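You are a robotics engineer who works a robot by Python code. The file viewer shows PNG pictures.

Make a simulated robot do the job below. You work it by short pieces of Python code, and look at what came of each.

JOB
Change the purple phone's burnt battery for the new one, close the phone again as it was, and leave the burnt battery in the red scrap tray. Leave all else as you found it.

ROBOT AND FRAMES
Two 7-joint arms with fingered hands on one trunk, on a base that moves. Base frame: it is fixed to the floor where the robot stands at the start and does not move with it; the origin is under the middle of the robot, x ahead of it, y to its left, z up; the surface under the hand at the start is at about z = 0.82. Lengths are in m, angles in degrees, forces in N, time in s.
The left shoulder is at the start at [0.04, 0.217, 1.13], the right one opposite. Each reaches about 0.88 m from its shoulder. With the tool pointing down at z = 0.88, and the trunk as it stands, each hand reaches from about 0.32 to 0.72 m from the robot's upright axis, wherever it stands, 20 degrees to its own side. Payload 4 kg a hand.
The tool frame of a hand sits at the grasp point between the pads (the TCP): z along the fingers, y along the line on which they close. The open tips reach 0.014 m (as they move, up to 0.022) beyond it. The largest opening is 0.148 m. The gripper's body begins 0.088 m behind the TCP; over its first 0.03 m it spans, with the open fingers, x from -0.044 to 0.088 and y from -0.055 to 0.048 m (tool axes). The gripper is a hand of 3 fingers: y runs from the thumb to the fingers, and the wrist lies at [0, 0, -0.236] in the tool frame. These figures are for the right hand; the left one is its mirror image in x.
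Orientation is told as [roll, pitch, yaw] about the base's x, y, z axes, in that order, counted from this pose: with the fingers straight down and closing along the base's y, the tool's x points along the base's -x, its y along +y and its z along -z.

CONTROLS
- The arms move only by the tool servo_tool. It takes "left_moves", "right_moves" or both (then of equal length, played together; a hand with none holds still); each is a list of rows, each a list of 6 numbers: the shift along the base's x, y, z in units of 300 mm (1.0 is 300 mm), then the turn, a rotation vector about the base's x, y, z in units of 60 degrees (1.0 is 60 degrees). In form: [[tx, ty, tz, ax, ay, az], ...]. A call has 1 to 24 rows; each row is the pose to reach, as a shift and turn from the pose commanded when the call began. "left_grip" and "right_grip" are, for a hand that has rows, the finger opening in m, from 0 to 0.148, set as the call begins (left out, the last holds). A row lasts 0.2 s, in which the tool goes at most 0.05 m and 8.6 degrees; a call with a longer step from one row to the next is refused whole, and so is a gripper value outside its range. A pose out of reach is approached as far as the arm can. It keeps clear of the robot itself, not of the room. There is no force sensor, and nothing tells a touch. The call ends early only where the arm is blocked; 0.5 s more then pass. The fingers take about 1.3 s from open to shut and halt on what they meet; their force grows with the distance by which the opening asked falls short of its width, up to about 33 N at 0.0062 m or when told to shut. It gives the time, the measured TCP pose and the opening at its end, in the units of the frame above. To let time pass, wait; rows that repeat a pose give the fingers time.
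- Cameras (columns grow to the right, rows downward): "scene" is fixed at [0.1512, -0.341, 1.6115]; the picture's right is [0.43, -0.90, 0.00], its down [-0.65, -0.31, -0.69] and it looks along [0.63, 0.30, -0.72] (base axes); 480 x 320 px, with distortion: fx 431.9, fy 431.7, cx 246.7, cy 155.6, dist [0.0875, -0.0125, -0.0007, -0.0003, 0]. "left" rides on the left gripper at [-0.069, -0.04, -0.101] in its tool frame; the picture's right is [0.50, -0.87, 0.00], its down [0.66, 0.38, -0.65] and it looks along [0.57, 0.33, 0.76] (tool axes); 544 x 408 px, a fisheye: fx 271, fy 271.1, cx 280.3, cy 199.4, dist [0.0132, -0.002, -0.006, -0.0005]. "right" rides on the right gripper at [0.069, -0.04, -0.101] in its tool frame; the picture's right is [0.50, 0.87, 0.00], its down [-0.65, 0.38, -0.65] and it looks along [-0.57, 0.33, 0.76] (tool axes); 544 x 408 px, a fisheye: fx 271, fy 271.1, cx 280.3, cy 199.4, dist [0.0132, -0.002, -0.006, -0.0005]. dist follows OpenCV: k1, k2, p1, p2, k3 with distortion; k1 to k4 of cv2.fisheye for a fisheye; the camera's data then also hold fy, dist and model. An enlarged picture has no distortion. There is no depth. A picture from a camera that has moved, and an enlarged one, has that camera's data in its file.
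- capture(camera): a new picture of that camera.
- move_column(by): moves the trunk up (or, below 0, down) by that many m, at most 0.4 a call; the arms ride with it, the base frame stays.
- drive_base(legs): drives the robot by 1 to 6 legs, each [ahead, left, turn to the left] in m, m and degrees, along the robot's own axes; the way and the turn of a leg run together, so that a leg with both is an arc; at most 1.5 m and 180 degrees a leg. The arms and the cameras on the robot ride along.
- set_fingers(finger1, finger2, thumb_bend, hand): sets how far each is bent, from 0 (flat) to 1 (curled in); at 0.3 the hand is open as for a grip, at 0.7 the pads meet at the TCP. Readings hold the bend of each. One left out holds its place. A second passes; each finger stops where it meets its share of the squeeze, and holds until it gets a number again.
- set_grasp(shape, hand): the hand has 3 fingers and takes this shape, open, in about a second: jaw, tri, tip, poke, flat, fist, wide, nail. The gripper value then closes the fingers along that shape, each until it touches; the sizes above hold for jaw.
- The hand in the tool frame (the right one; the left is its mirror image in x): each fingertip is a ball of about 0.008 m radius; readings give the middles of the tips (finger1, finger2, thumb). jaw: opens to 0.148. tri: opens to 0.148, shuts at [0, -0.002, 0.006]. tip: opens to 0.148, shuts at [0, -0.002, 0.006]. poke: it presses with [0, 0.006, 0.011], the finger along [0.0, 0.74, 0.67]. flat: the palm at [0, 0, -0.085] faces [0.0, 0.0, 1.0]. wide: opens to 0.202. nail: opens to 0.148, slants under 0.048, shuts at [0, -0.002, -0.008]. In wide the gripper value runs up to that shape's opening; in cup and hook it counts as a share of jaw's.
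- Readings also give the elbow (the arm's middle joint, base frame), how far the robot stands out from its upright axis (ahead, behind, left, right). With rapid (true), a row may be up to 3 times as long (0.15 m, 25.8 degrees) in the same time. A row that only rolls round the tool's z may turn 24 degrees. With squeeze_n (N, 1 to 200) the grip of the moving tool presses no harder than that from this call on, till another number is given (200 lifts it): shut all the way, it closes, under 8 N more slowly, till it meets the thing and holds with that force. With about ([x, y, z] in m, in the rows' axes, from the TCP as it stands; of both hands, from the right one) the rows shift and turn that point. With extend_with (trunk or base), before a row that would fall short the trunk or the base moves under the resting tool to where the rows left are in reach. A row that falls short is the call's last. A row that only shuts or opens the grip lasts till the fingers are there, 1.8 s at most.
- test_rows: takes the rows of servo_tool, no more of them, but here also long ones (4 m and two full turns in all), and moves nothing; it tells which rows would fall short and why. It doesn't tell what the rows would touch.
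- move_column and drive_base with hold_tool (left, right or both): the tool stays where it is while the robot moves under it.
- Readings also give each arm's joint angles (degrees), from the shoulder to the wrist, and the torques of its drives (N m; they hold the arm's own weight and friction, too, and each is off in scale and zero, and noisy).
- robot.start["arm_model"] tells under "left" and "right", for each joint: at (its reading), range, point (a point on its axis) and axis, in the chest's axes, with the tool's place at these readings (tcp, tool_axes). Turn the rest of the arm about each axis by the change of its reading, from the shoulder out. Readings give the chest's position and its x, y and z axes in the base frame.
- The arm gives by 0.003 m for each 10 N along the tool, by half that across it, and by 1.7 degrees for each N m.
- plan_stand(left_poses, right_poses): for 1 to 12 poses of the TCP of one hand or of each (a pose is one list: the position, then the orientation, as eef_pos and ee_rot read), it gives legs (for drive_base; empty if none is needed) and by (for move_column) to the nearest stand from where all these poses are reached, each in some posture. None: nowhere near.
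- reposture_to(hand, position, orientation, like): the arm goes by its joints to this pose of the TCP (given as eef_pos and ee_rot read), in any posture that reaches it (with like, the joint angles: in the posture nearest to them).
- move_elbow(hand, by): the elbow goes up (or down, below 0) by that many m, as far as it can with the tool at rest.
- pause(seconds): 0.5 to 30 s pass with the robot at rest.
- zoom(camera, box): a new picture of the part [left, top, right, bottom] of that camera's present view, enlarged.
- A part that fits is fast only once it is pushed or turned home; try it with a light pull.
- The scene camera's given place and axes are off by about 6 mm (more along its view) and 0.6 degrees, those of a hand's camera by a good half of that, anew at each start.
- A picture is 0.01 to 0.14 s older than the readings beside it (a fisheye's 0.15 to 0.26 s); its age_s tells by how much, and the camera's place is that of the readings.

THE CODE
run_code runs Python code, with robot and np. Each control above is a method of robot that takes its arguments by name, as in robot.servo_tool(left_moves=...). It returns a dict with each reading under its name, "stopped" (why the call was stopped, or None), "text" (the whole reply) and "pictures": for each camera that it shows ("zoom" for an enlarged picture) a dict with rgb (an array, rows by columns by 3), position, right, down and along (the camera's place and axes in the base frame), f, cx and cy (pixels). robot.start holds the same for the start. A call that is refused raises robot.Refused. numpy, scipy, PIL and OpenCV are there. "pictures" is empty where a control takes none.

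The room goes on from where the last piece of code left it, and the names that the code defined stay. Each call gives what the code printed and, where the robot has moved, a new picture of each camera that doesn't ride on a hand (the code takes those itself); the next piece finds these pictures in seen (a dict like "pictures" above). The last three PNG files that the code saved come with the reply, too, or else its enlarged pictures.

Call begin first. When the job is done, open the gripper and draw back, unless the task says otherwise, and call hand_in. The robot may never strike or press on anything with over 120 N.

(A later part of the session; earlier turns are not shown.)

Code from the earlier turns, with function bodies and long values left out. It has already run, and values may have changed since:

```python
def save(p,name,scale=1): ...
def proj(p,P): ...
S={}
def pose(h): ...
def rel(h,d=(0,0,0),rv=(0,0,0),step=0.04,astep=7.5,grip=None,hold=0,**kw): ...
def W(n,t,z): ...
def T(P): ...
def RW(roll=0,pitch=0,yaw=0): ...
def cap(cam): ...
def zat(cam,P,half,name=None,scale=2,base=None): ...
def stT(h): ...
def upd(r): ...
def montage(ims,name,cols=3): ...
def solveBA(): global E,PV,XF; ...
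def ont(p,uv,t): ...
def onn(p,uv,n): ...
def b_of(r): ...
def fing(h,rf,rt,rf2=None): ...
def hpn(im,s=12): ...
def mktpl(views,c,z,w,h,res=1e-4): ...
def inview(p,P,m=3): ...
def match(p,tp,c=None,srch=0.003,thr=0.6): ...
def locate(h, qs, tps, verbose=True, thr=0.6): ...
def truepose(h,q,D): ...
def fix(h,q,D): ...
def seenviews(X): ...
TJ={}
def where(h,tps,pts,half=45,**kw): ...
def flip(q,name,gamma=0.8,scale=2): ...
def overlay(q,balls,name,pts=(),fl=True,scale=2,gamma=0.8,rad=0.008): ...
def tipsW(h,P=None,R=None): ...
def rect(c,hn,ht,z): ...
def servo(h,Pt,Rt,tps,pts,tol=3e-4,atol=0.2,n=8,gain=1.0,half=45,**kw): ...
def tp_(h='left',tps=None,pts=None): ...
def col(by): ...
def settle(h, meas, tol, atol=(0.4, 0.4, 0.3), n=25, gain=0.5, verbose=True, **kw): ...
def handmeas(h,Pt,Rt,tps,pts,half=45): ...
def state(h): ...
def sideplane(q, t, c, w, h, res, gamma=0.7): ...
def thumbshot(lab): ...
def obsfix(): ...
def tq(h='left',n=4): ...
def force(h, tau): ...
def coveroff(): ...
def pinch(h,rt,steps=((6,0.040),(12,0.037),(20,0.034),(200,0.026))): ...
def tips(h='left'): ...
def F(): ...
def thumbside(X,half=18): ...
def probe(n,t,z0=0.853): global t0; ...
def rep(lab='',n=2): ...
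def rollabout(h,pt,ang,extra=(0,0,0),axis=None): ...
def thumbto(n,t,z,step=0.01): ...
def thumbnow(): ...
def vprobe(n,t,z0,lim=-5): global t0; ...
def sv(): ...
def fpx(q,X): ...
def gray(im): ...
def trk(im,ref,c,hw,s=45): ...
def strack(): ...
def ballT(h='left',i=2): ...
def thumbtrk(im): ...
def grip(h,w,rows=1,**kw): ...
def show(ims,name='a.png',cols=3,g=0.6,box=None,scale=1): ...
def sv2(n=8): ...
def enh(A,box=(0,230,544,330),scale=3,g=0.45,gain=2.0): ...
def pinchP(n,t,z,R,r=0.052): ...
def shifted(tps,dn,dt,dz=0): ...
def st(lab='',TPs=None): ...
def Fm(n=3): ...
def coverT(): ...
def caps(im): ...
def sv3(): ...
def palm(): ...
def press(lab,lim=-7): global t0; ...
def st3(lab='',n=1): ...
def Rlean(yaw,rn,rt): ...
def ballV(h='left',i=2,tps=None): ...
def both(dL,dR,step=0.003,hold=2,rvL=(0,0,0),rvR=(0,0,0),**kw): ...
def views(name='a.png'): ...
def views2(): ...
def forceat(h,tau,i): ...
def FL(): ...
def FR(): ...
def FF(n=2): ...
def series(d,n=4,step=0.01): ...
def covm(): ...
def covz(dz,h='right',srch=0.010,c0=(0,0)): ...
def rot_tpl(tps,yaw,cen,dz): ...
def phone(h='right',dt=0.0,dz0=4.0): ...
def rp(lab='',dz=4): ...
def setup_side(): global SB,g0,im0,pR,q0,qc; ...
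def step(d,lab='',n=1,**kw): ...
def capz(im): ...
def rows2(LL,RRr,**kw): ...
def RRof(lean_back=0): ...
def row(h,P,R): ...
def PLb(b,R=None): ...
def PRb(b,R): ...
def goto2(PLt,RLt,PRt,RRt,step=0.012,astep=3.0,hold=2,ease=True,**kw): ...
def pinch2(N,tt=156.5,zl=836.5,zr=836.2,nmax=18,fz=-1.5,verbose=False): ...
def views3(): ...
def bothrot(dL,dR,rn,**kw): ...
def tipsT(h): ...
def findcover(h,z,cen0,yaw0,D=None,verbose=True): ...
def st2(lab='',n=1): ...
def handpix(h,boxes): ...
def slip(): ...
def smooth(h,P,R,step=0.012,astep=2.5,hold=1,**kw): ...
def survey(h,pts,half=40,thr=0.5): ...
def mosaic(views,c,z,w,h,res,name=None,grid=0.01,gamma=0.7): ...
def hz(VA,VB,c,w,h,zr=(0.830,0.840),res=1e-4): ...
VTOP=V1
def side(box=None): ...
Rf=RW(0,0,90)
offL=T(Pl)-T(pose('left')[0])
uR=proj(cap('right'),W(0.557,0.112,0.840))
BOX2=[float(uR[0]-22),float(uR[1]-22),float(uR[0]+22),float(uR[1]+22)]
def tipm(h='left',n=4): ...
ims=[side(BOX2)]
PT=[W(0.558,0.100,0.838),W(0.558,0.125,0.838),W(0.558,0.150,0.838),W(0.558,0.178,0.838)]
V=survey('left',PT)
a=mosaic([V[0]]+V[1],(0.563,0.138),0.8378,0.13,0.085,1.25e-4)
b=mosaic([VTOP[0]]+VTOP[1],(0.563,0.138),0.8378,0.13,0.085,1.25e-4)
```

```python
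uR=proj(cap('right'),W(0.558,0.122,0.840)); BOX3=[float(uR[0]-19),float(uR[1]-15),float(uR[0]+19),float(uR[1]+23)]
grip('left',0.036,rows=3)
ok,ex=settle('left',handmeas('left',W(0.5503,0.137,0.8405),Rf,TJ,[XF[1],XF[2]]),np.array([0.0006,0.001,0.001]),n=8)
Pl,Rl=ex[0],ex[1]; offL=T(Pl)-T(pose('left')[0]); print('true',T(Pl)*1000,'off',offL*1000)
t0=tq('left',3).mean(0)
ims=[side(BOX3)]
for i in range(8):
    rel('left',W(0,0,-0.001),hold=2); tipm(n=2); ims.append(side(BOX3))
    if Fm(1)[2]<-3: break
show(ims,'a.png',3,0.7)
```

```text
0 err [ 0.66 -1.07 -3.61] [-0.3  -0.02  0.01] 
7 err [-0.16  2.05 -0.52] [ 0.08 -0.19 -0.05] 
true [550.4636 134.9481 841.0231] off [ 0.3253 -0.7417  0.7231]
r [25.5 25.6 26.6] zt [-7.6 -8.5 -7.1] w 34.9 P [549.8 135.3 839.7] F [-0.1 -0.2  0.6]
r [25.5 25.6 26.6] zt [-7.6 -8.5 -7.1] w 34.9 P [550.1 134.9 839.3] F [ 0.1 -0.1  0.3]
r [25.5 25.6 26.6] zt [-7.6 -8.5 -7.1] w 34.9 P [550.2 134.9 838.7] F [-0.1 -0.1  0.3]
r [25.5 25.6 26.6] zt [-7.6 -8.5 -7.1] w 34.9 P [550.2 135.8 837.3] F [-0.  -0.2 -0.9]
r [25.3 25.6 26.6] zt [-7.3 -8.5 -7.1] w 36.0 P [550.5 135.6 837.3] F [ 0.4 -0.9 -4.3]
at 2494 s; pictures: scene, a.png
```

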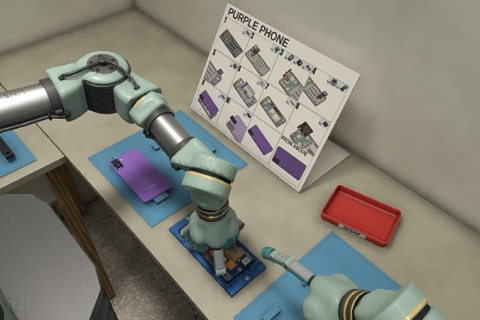

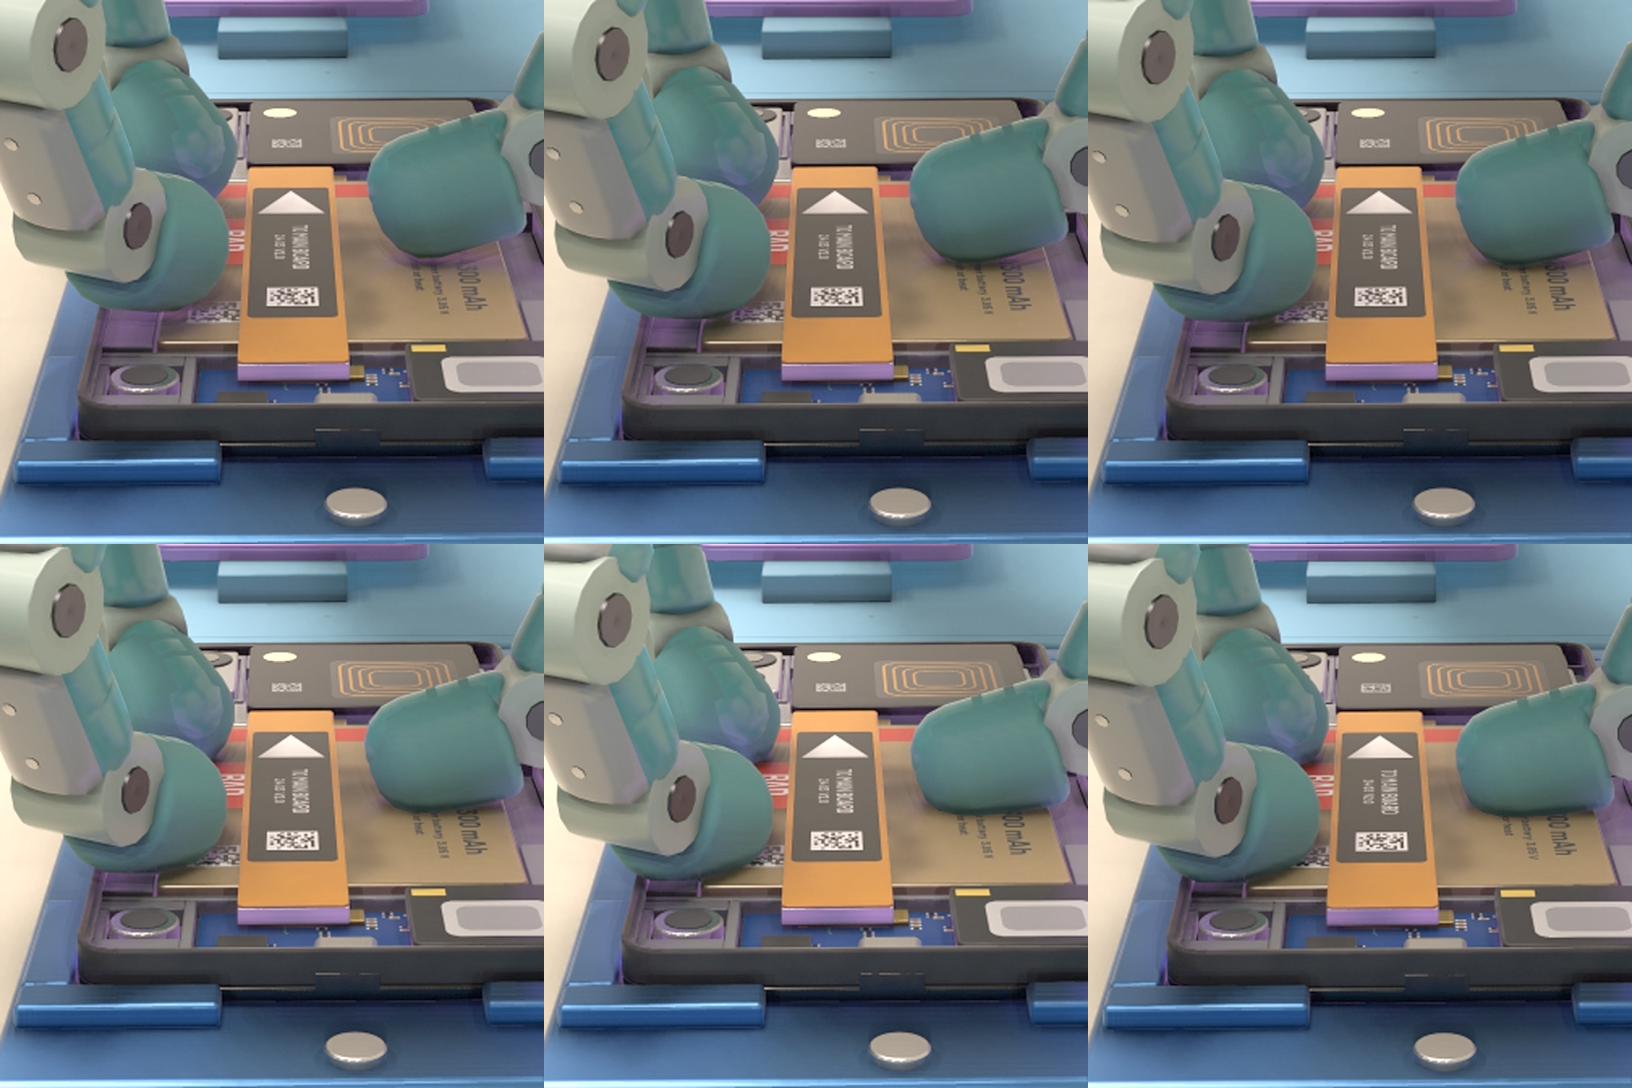

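```python
ims=[side(BOX3)]
for w in (0.030,0.026,0.022,0.018):
    grip('left',w,rows=3,squeeze_n=10); tipm(n=2); ims.append(side(BOX3))
show(ims,'a.png',3,0.7)
q=zat('left',W(0.557,0.138,0.838),90); save(q,'b.png',2)
```

```text
r [23.6 23.9 23.7] zt [-8.1 -8.2 -8.5] w 30.8 P [550.2 135.7 837.1] F [-0.   0.  -3.3]
r [20.6 20.3 21.4] zt [-7.9 -7.7 -7.5] w 26.6 P [550.  135.6 836.9] F [ 0.  -0.3 -2.9]
r [18.8 19.5 20.3] zt [-8.4 -7.4 -7.8] w 22.5 P [550.3 135.6 837.5] F [-0.3 -0.1 -4.5]
r [16.4 17.1 16.9] zt [-8.2 -8.  -8.3] w 17.6 P [550.1 135.5 837.5] F [-0.1  0.3 -3.7]
at 2504 s; pictures: scene, a.png, b.png
```

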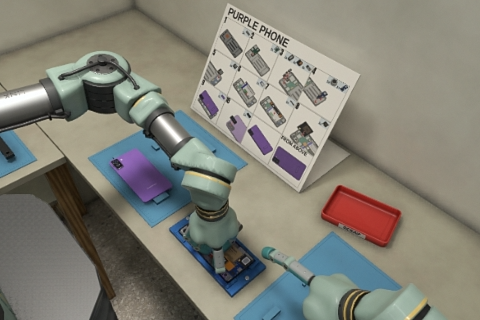

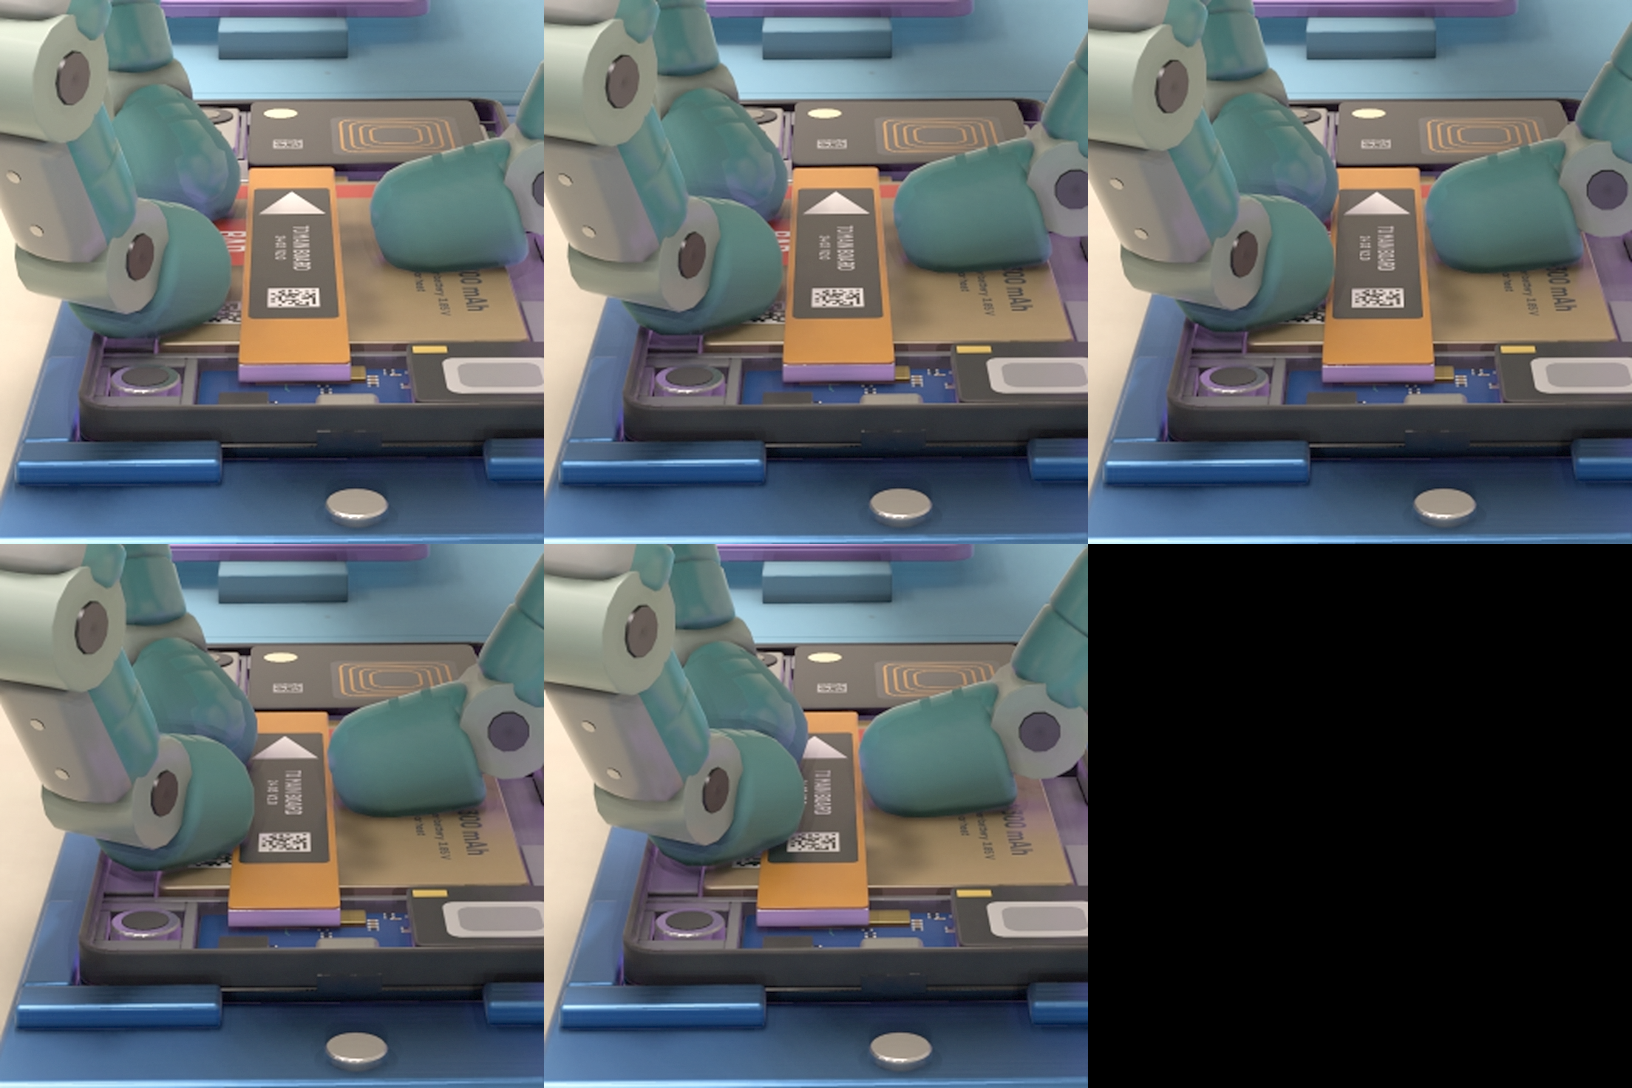

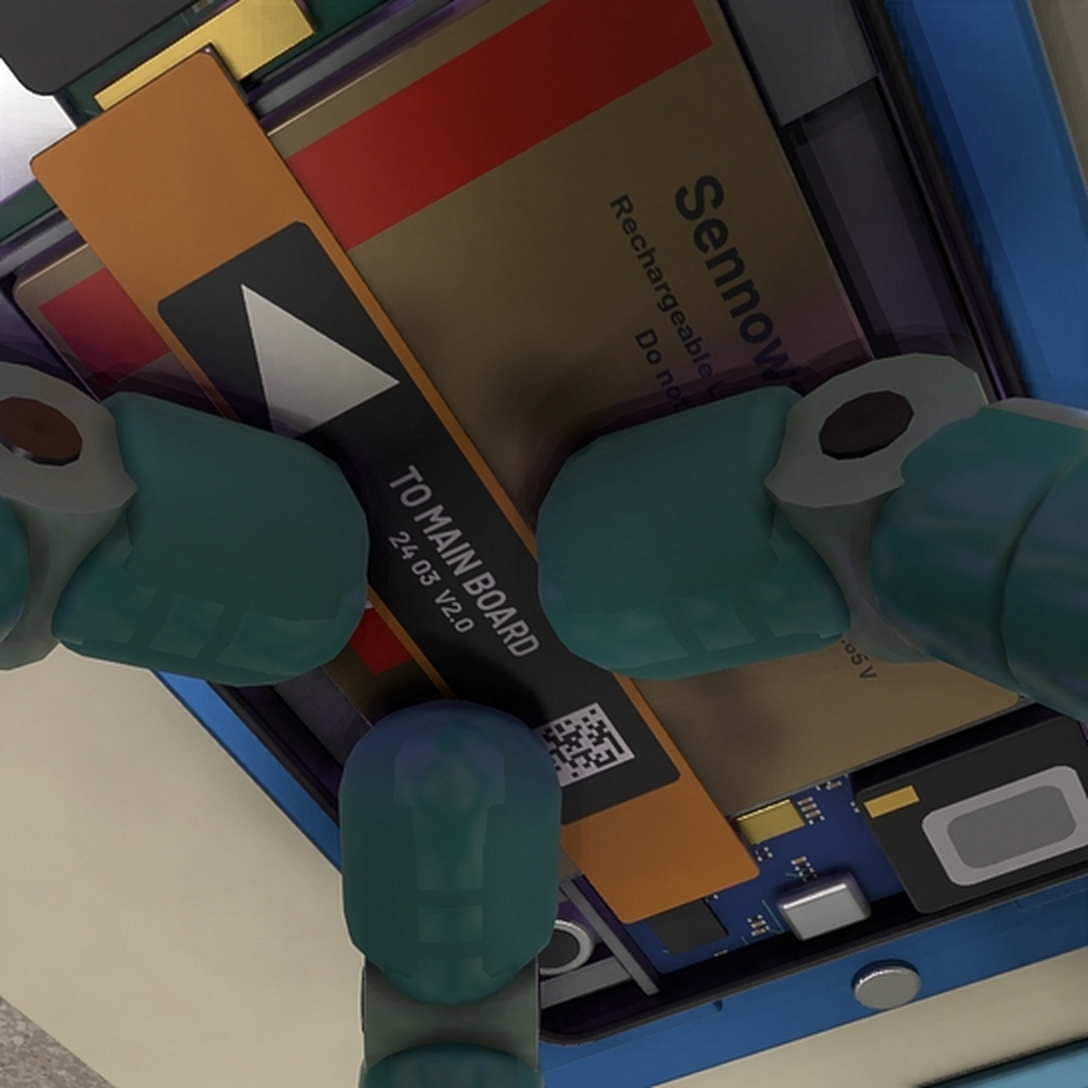

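```python
ims=[side(BOX3)]
for i in range(5):
    rel('left',W(0,0,0.001),hold=2); tipm(n=1); ims.append(side(BOX3))
show(ims,'a.png',3,0.7)
```

```text
r [17.5 18.  16.9] zt [-8.7 -8.3 -8.3] w 18.6 P [550.3 136.3 837.7] F [ 0.2  0.  -2.9]
r [18.4 16.7 16.9] zt [-8.1 -7.4 -8.3] w 17.8 P [552.  135.8 837.5] F [ 0.2 -0.6 -2.9]
r [16.1 17.2 16.9] zt [-7.7 -7.6 -8.3] w 17.7 P [551.9 135.9 838.2] F [-0.2  0.2 -0.4]
r [16.1 17.2 16.9] zt [-7.7 -7.6 -8.3] w 17.7 P [550.7 136.8 839.9] F [-0.1 -0.1 -0.2]
r [16.1 17.2 16.9] zt [-7.7 -7.6 -8.3] w 17.7 P [550.4 136.3 840.2] F [-0.1  0.2 -0.2]
at 2511 s; pictures: scene, a.png
```

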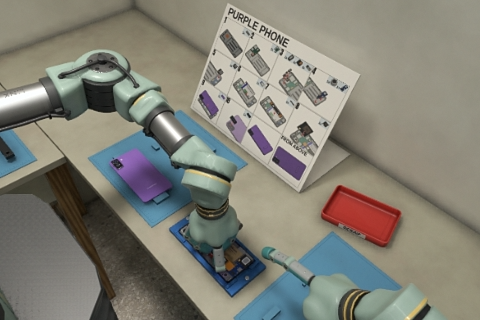

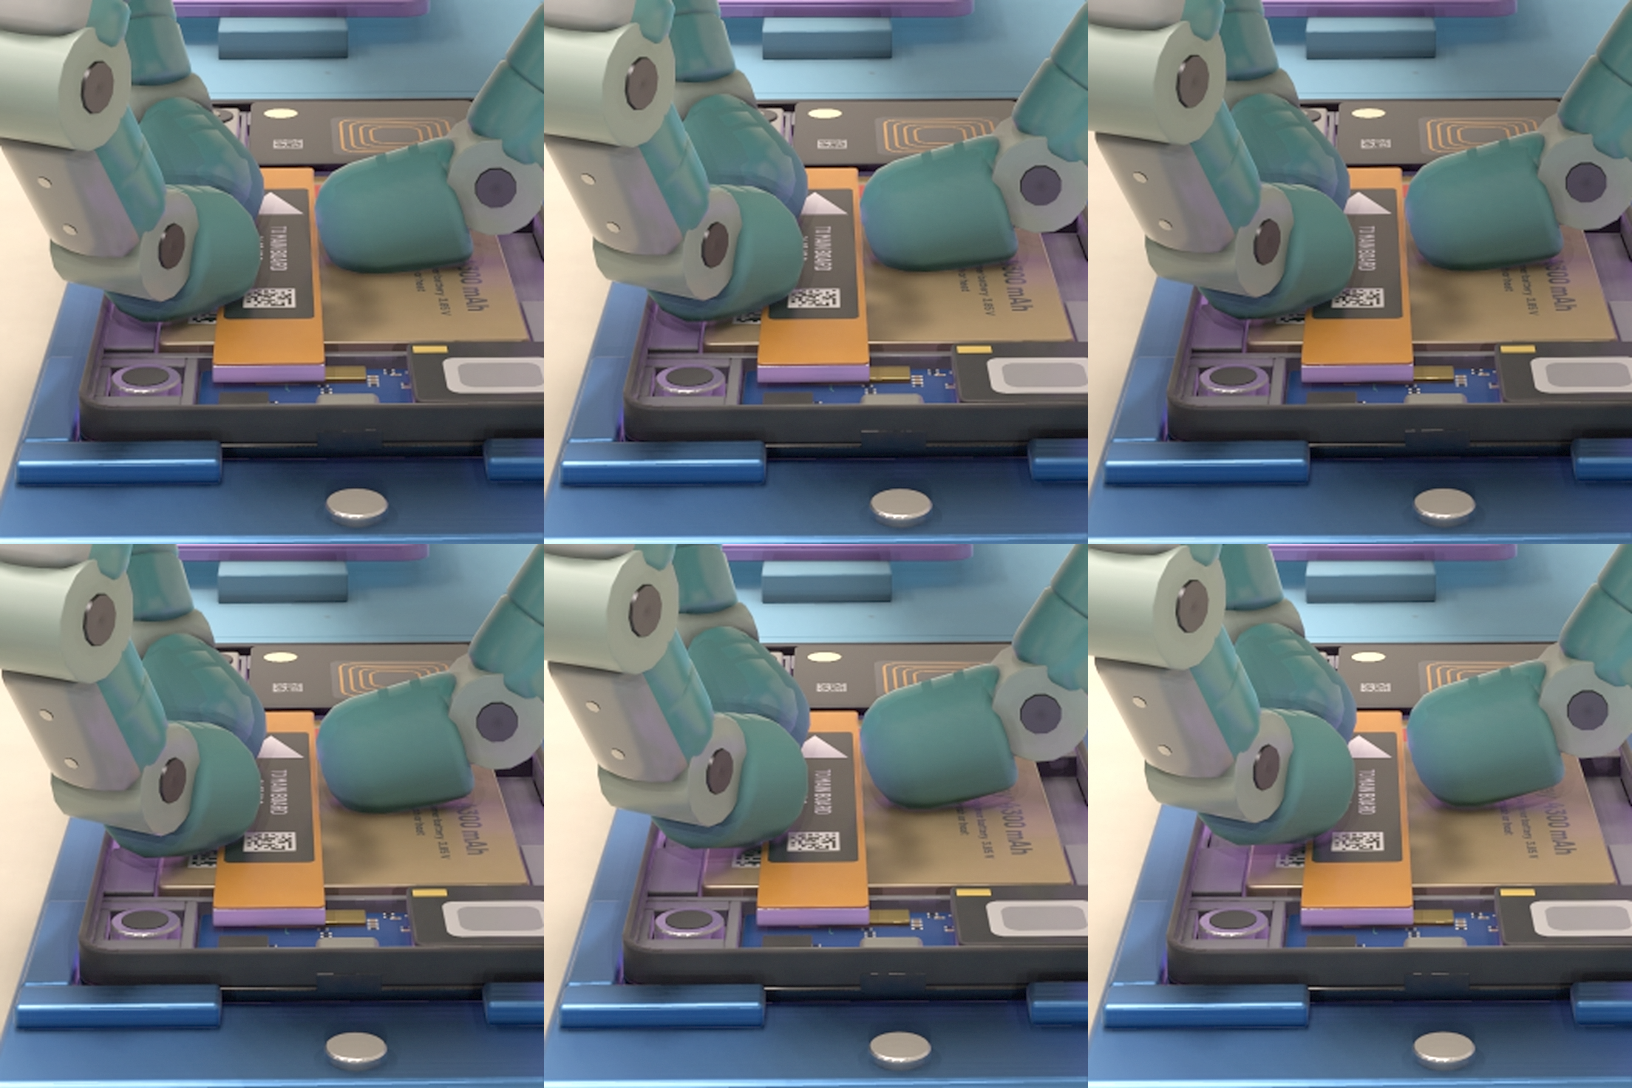

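```python
ims=[side(BOX3)]
for i in range(5):
    rel('left',W(0,0,0.001),hold=2); tipm(n=1); ims.append(side(BOX3))
show(ims,'a.png',3,0.7)
```

```text
r [16.1 17.2 16.9] zt [-7.7 -7.6 -8.3] w 17.7 P [551.  135.2 842. ] F [-0.2 -0.3  0.3]
r [16.1 17.2 16.9] zt [-7.7 -7.6 -8.3] w 17.7 P [550.6 135.7 842.9] F [-0.3 -0.3  0.6]
r [16.1 17.2 16.9] zt [-7.7 -7.6 -8.3] w 17.7 P [550.9 135.2 842.7] F [ 0.1 -0.3 -0. ]
r [16.1 17.2 16.9] zt [-7.7 -7.6 -8.3] w 17.7 P [550.6 135.5 844. ] F [-0.1 -0.1 -0.2]
r [16.1 17.2 16.9] zt [-7.7 -7.6 -8.3] w 17.7 P [550.1 135.8 845.6] F [-0.2  0.1 -0.2]
at 2518 s; pictures: scene, a.png
```

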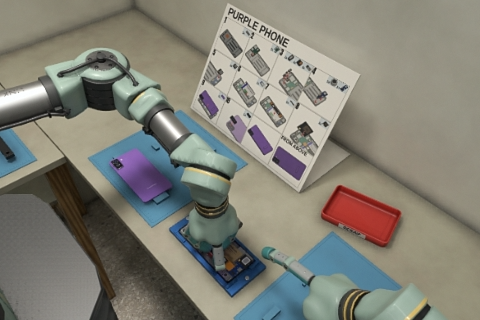

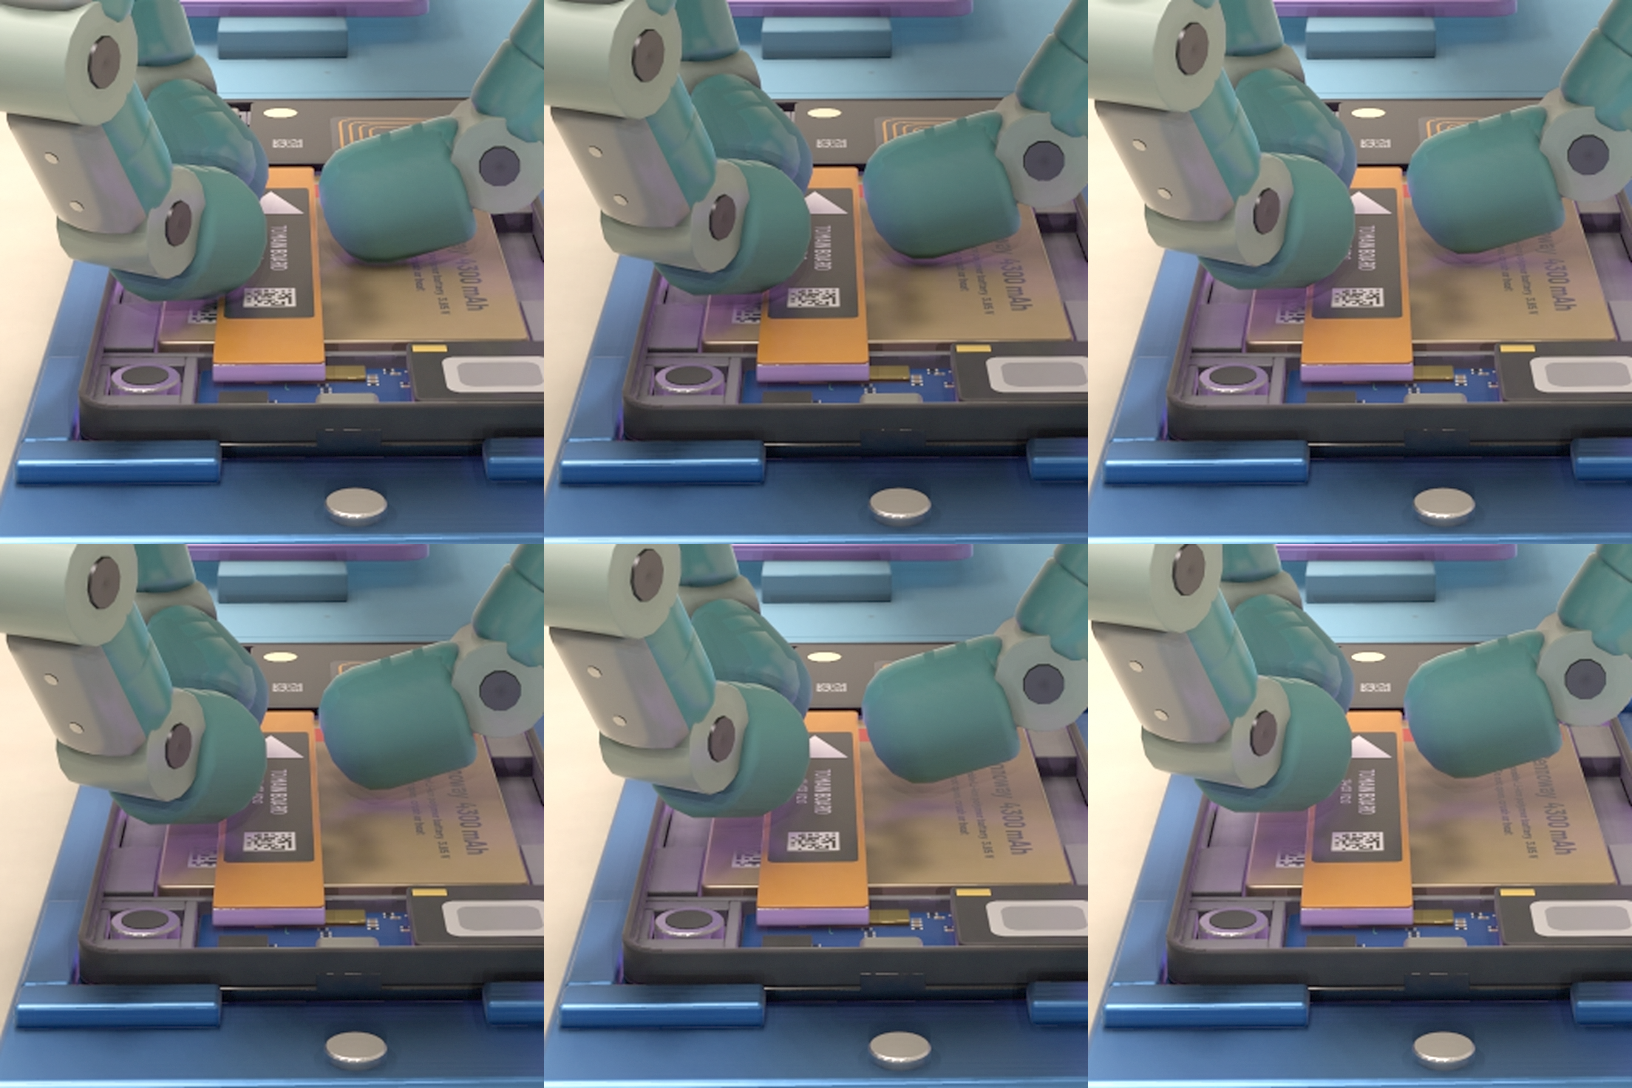

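```python
rel('left',W(0,0,0.008),step=0.004,hold=1); grip('left',0.042,rows=3,squeeze_n=10)
R30=RW(0,0,30)
smooth('left',W(0.5613,0.137,0.852),R30,step=0.005,astep=5)
ok,ex=settle('left',handmeas('left',W(0.5613,0.137,0.8435),R30,TJ,[XF[1],XF[2]]),np.array([0.0007,0.002,0.001]),n=8)
Pl,Rl=ex[0],ex[1]; offL=T(Pl)-T(pose('left')[0]); print('true',T(Pl)*1000,'off',offL*1000); stT('left')
t0=tq('left',3).mean(0)
ims=[side(BOX3)]
rel('left',W(0,0,-0.004),step=0.001,hold=2); tipm(n=2); ims.append(side(BOX3))
for i in range(4):
    rel('left',W(0.0015,0,0),hold=2); tipm(n=1); ims.append(side(BOX3))
show(ims,'a.png',3,0.7)
save(cap('left'),'b.png',2)
```

```text
0 err [ 1.52  0.92 -7.8 ] [-0.26 -0.15 -0.22] 
2 err [-0.37  0.27 -0.4 ] [0.04 0.14 0.28] OK
true [561.6716 136.7313 843.9   ] off [0. 0. 0.]
left ntz [0.5617 0.1367 0.8439] rpyT [-0.1  -0.1  29.72] w 0.0394 q [93.1, -1.8, -106.2, 88.8, -112.5, 87.6, 3.8] t 2525.7
r [28.4 28.9 29.4] zt [-7.8 -7.9 -8.3] w 39.4 P [559.9 137.  839.3] F [-0.2  0.   0.6]
r [28.4 28.9 29.4] zt [-7.8 -7.9 -8.3] w 39.4 P [562.2 137.7 839.2] F [-0.4 -0.2  0.4]
r [28.4 28.9 29.4] zt [-7.8 -7.9 -8.3] w 39.4 P [563.1 136.4 839.7] F [-0.2 -0.2  0.8]
r [28.4 28.9 29.4] zt [-7.8 -7.9 -8.3] w 39.4 P [565.8 137.1 840.1] F [-0.3 -0.2  0.7]
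r [28.4 28.9 29.4] zt [-7.8 -7.9 -8.3] w 39.4 P [567.5 138.2 839.9] F [-0.3 -0.   0.2]
at 2534 s; pictures: scene, a.png, b.png
```

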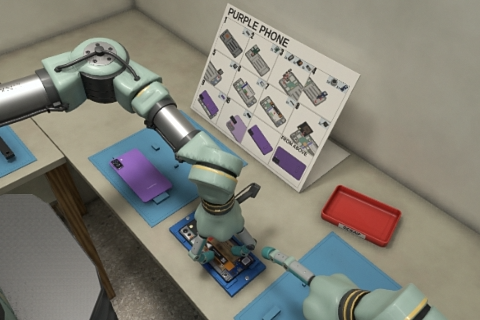

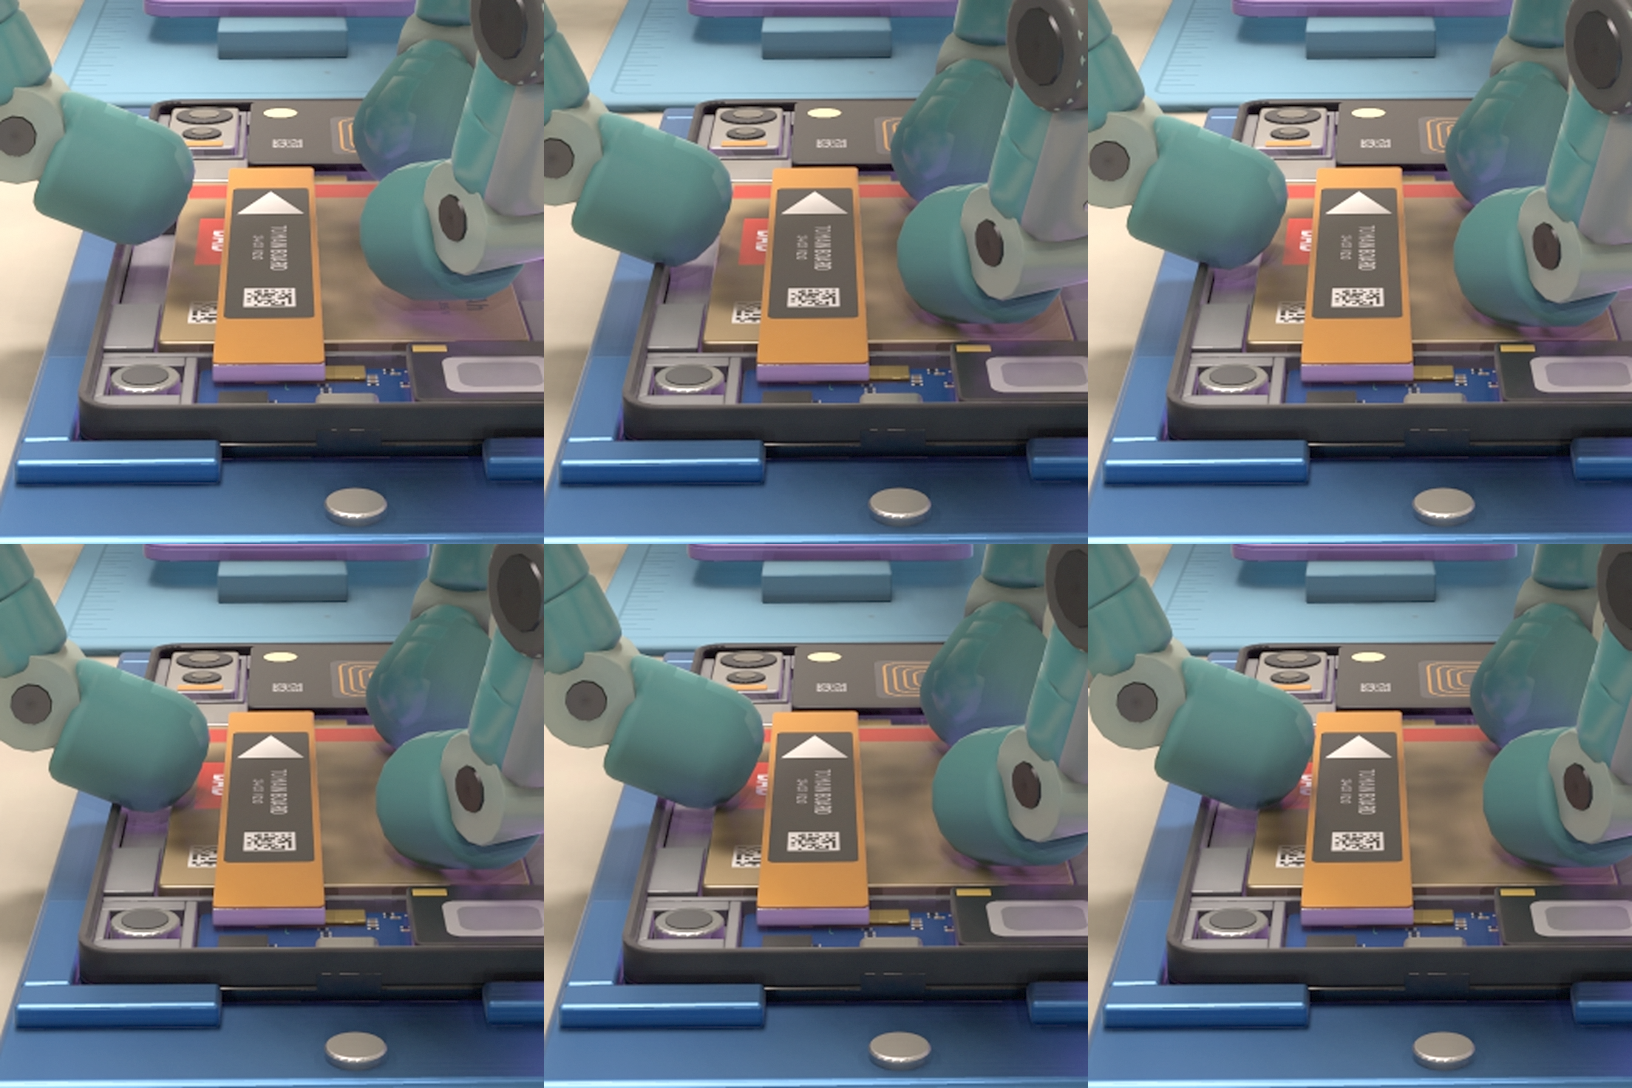

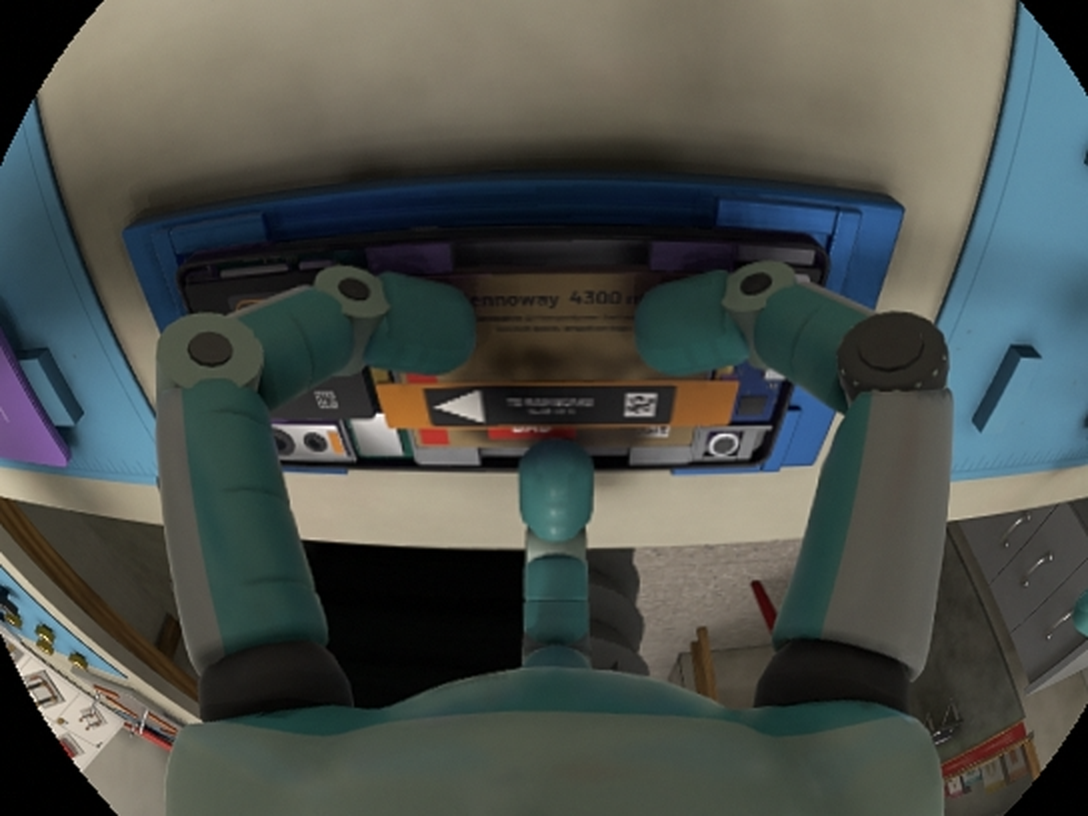

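```python
ims=[]
for i in range(6):
    rel('left',W(0.001,0,0),hold=2); tipm(n=1); ims.append(side(BOX3))
show(ims,'a.png',3,0.7)
```

```text
r [28.4 28.9 29.4] zt [-7.8 -7.9 -8.3] w 39.4 P [567.7 136.3 839.1] F [-0.5 -0.2 -0.3]
r [28.4 28.9 29.4] zt [-7.8 -7.9 -8.3] w 39.4 P [568.2 137.3 839.6] F [-0.4 -0.1  1.4]
r [28.4 28.9 29.4] zt [-7.8 -7.9 -8.3] w 39.4 P [569.7 138.3 840.8] F [-0.3 -0.2  0.4]
r [28.4 28.9 29.4] zt [-7.8 -7.9 -8.3] w 39.4 P [571.3 136.7 840.1] F [-0.4 -0.2  1.2]
r [28.4 28.9 29.4] zt [-7.8 -7.9 -8.3] w 39.4 P [571.1 136.9 840.2] F [-0.2  0.1  1. ]
r [28.4 28.9 29.4] zt [-7.8 -7.9 -8.3] w 39.4 P [573.5 136.9 839.6] F [-0.4  0.2  0.6]
at 2542 s; pictures: scene, a.png
```

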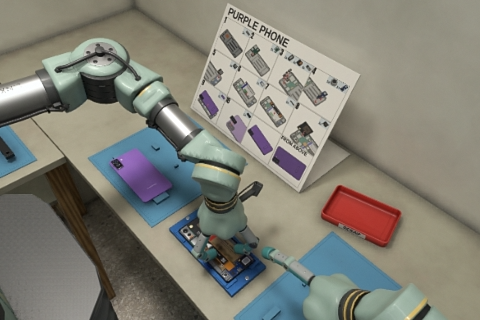

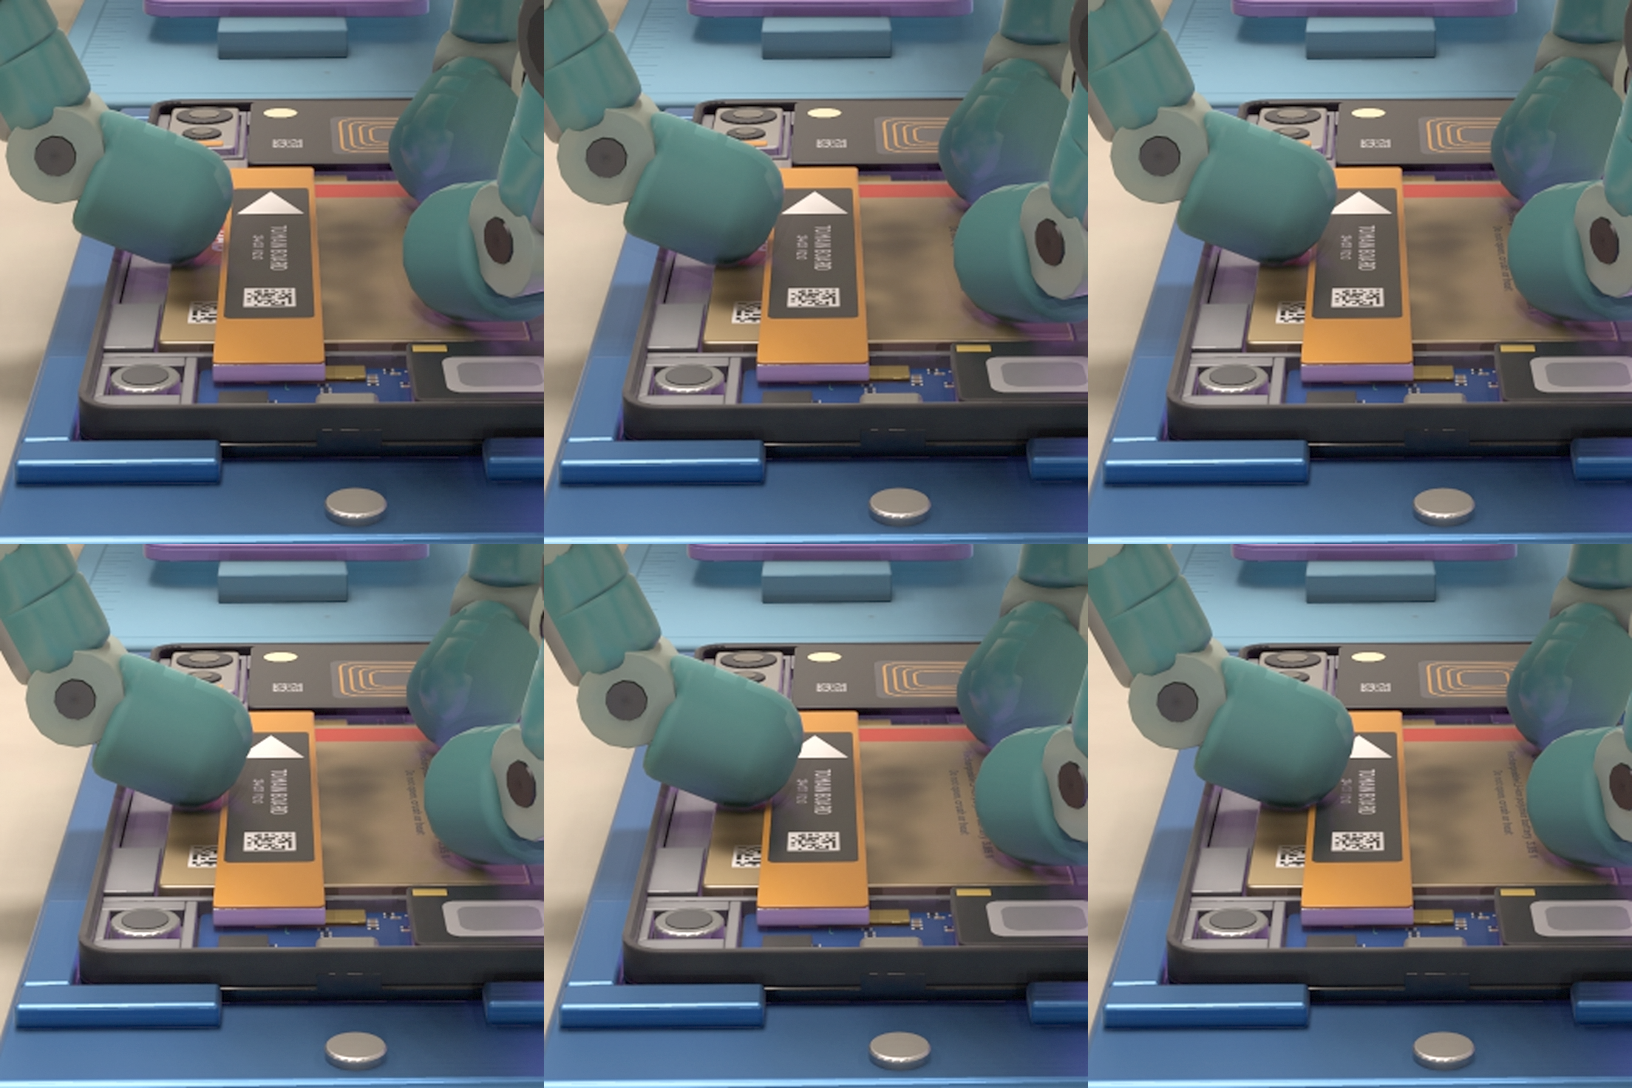

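```python
rel('left',W(-0.009,0,0),step=0.002,hold=2); t0=tq('left',4).mean(0); ims=[side(BOX3)]
for i in range(8):
    rel('left',W(0,0,-0.0007),hold=2); tipm(n=3)
    if Fm(3)[2]<-1.5: break
ims.append(side(BOX3))
for i in range(4):
    rel('left',W(0.0015,0,0),hold=2); tipm(n=2); ims.append(side(BOX3))
show(ims,'a.png',3,0.7)
```

```text
r [28.4 28.9 29.4] zt [-7.8 -7.9 -8.3] w 39.4 P [563.5 136.9 840.1] F [-0.1 -0.   0.4]
r [28.4 28.9 29.4] zt [-7.8 -7.9 -8.3] w 39.4 P [563.1 136.5 840.1] F [ 0.  -0.1  0.4]
r [28.4 28.9 29.4] zt [-7.8 -7.9 -8.3] w 39.4 P [563.4 136.5 838.9] F [-0.1  0.2  0.7]
r [28.4 28.9 29.4] zt [-7.8 -7.9 -8.3] w 39.4 P [563.7 136.2 838.6] F [0.1 0.2 0.2]
r [28.4 28.9 29.4] zt [-7.8 -7.9 -8.3] w 39.4 P [562.7 137.7 836.8] F [-0.1 -0.1  0.1]
r [28.4 28.9 29.4] zt [-7.8 -7.9 -8.3] w 39.4 P [562.7 137.7 836.8] F [-0.  -0.1 -0.1]
r [29.1 29.1 29.4] zt [-8.7 -7.7 -8.3] w 41.7 P [563.  136.5 836.9] F [-0.2 -0.5 -2.7]
r [28.4 30.9 29.4] zt [-8.6 -7.9 -8.3] w 42.4 P [565.3 137.3 835.8] F [ 1.3 -0.5 -2.9]
r [28.7 28.2 29.4] zt [-8.1 -8.2 -8.3] w 41.2 P [566.2 137.2 835.8] F [ 1.4 -0.2 -4.4]
r [28.2 29.1 29.4] zt [-8.2 -8.4 -8.3] w 41.9 P [567.2 137.8 836. ] F [ 1.1  0.2 -3. ]
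r [28.2 29.1 29.4] zt [-8.2 -7.8 -8.3] w 42.0 P [568.8 136.9 836.9] F [ 2.1  0.4 -3.9]
at 2579 s; pictures: scene, a.png
```

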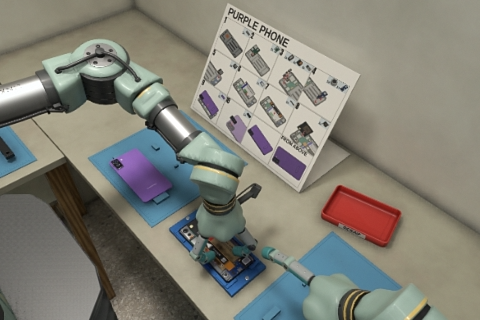

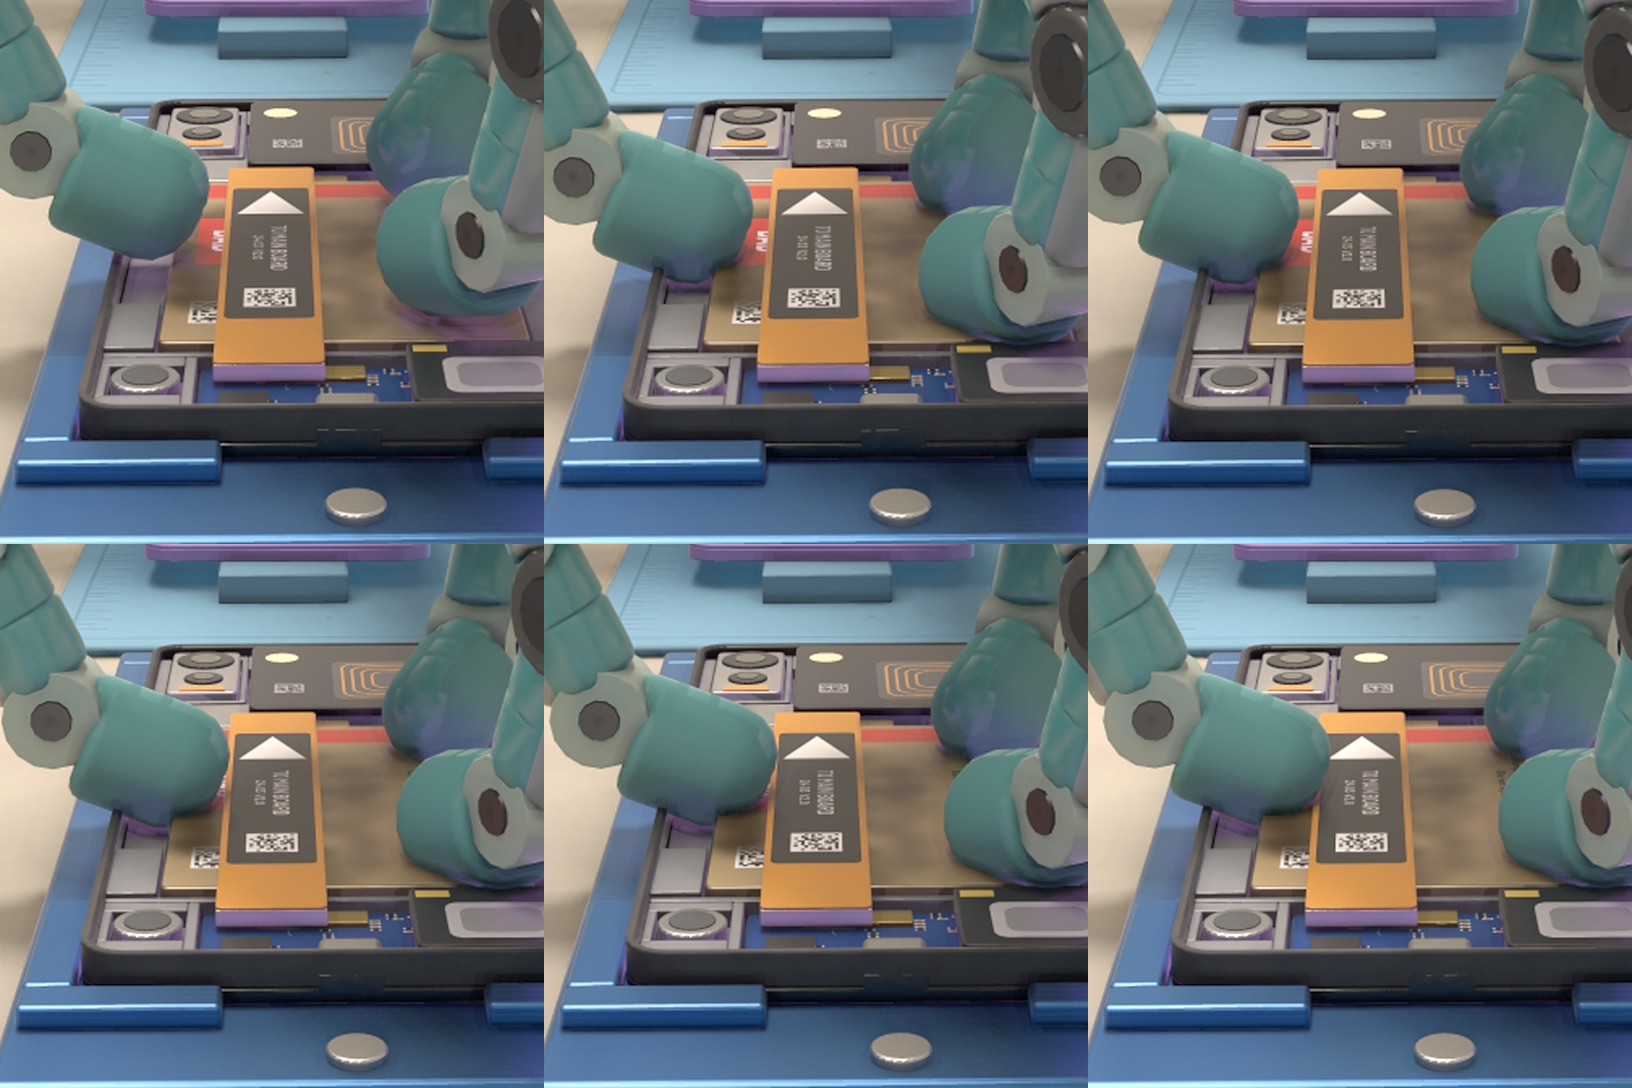

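```python
ims=[]
for i in range(6):
    rel('left',W(0.001,0,0),hold=2); tipm(n=2); ims.append(side(BOX3))
show(ims,'a.png',3,0.7)
```

```text
r [28.2 29.1 29.4] zt [-8.2 -7.8 -8.3] w 42.2 P [569.5 136.5 835.5] F [ 1.5 -0.5 -3. ]
r [28.2 29.1 29.4] zt [-8.2 -8.5 -8.3] w 41.6 P [571.2 136.3 837. ] F [ 1.4 -0.2 -4.4]
r [29.  29.1 29.4] zt [-7.7 -8.5 -8.3] w 41.3 P [570.7 136.7 835.8] F [ 1.1  0.2 -3.2]
r [29.  29.3 29.4] zt [-7.7 -8.2 -8.3] w 41.7 P [573.8 136.4 836.4] F [ 1.4 -0.3 -2.9]
r [29.  28.7 29.4] zt [-7.7 -8.4 -8.3] w 41.2 P [573.  137.4 837. ] F [ 1.9  0.  -3.9]
r [29.  28.4 29.4] zt [-7.7 -7.5 -8.3] w 41.6 P [574.9 137.2 837.1] F [ 1.3 -1.1 -4.7]
at 2591 s; pictures: scene, a.png
```

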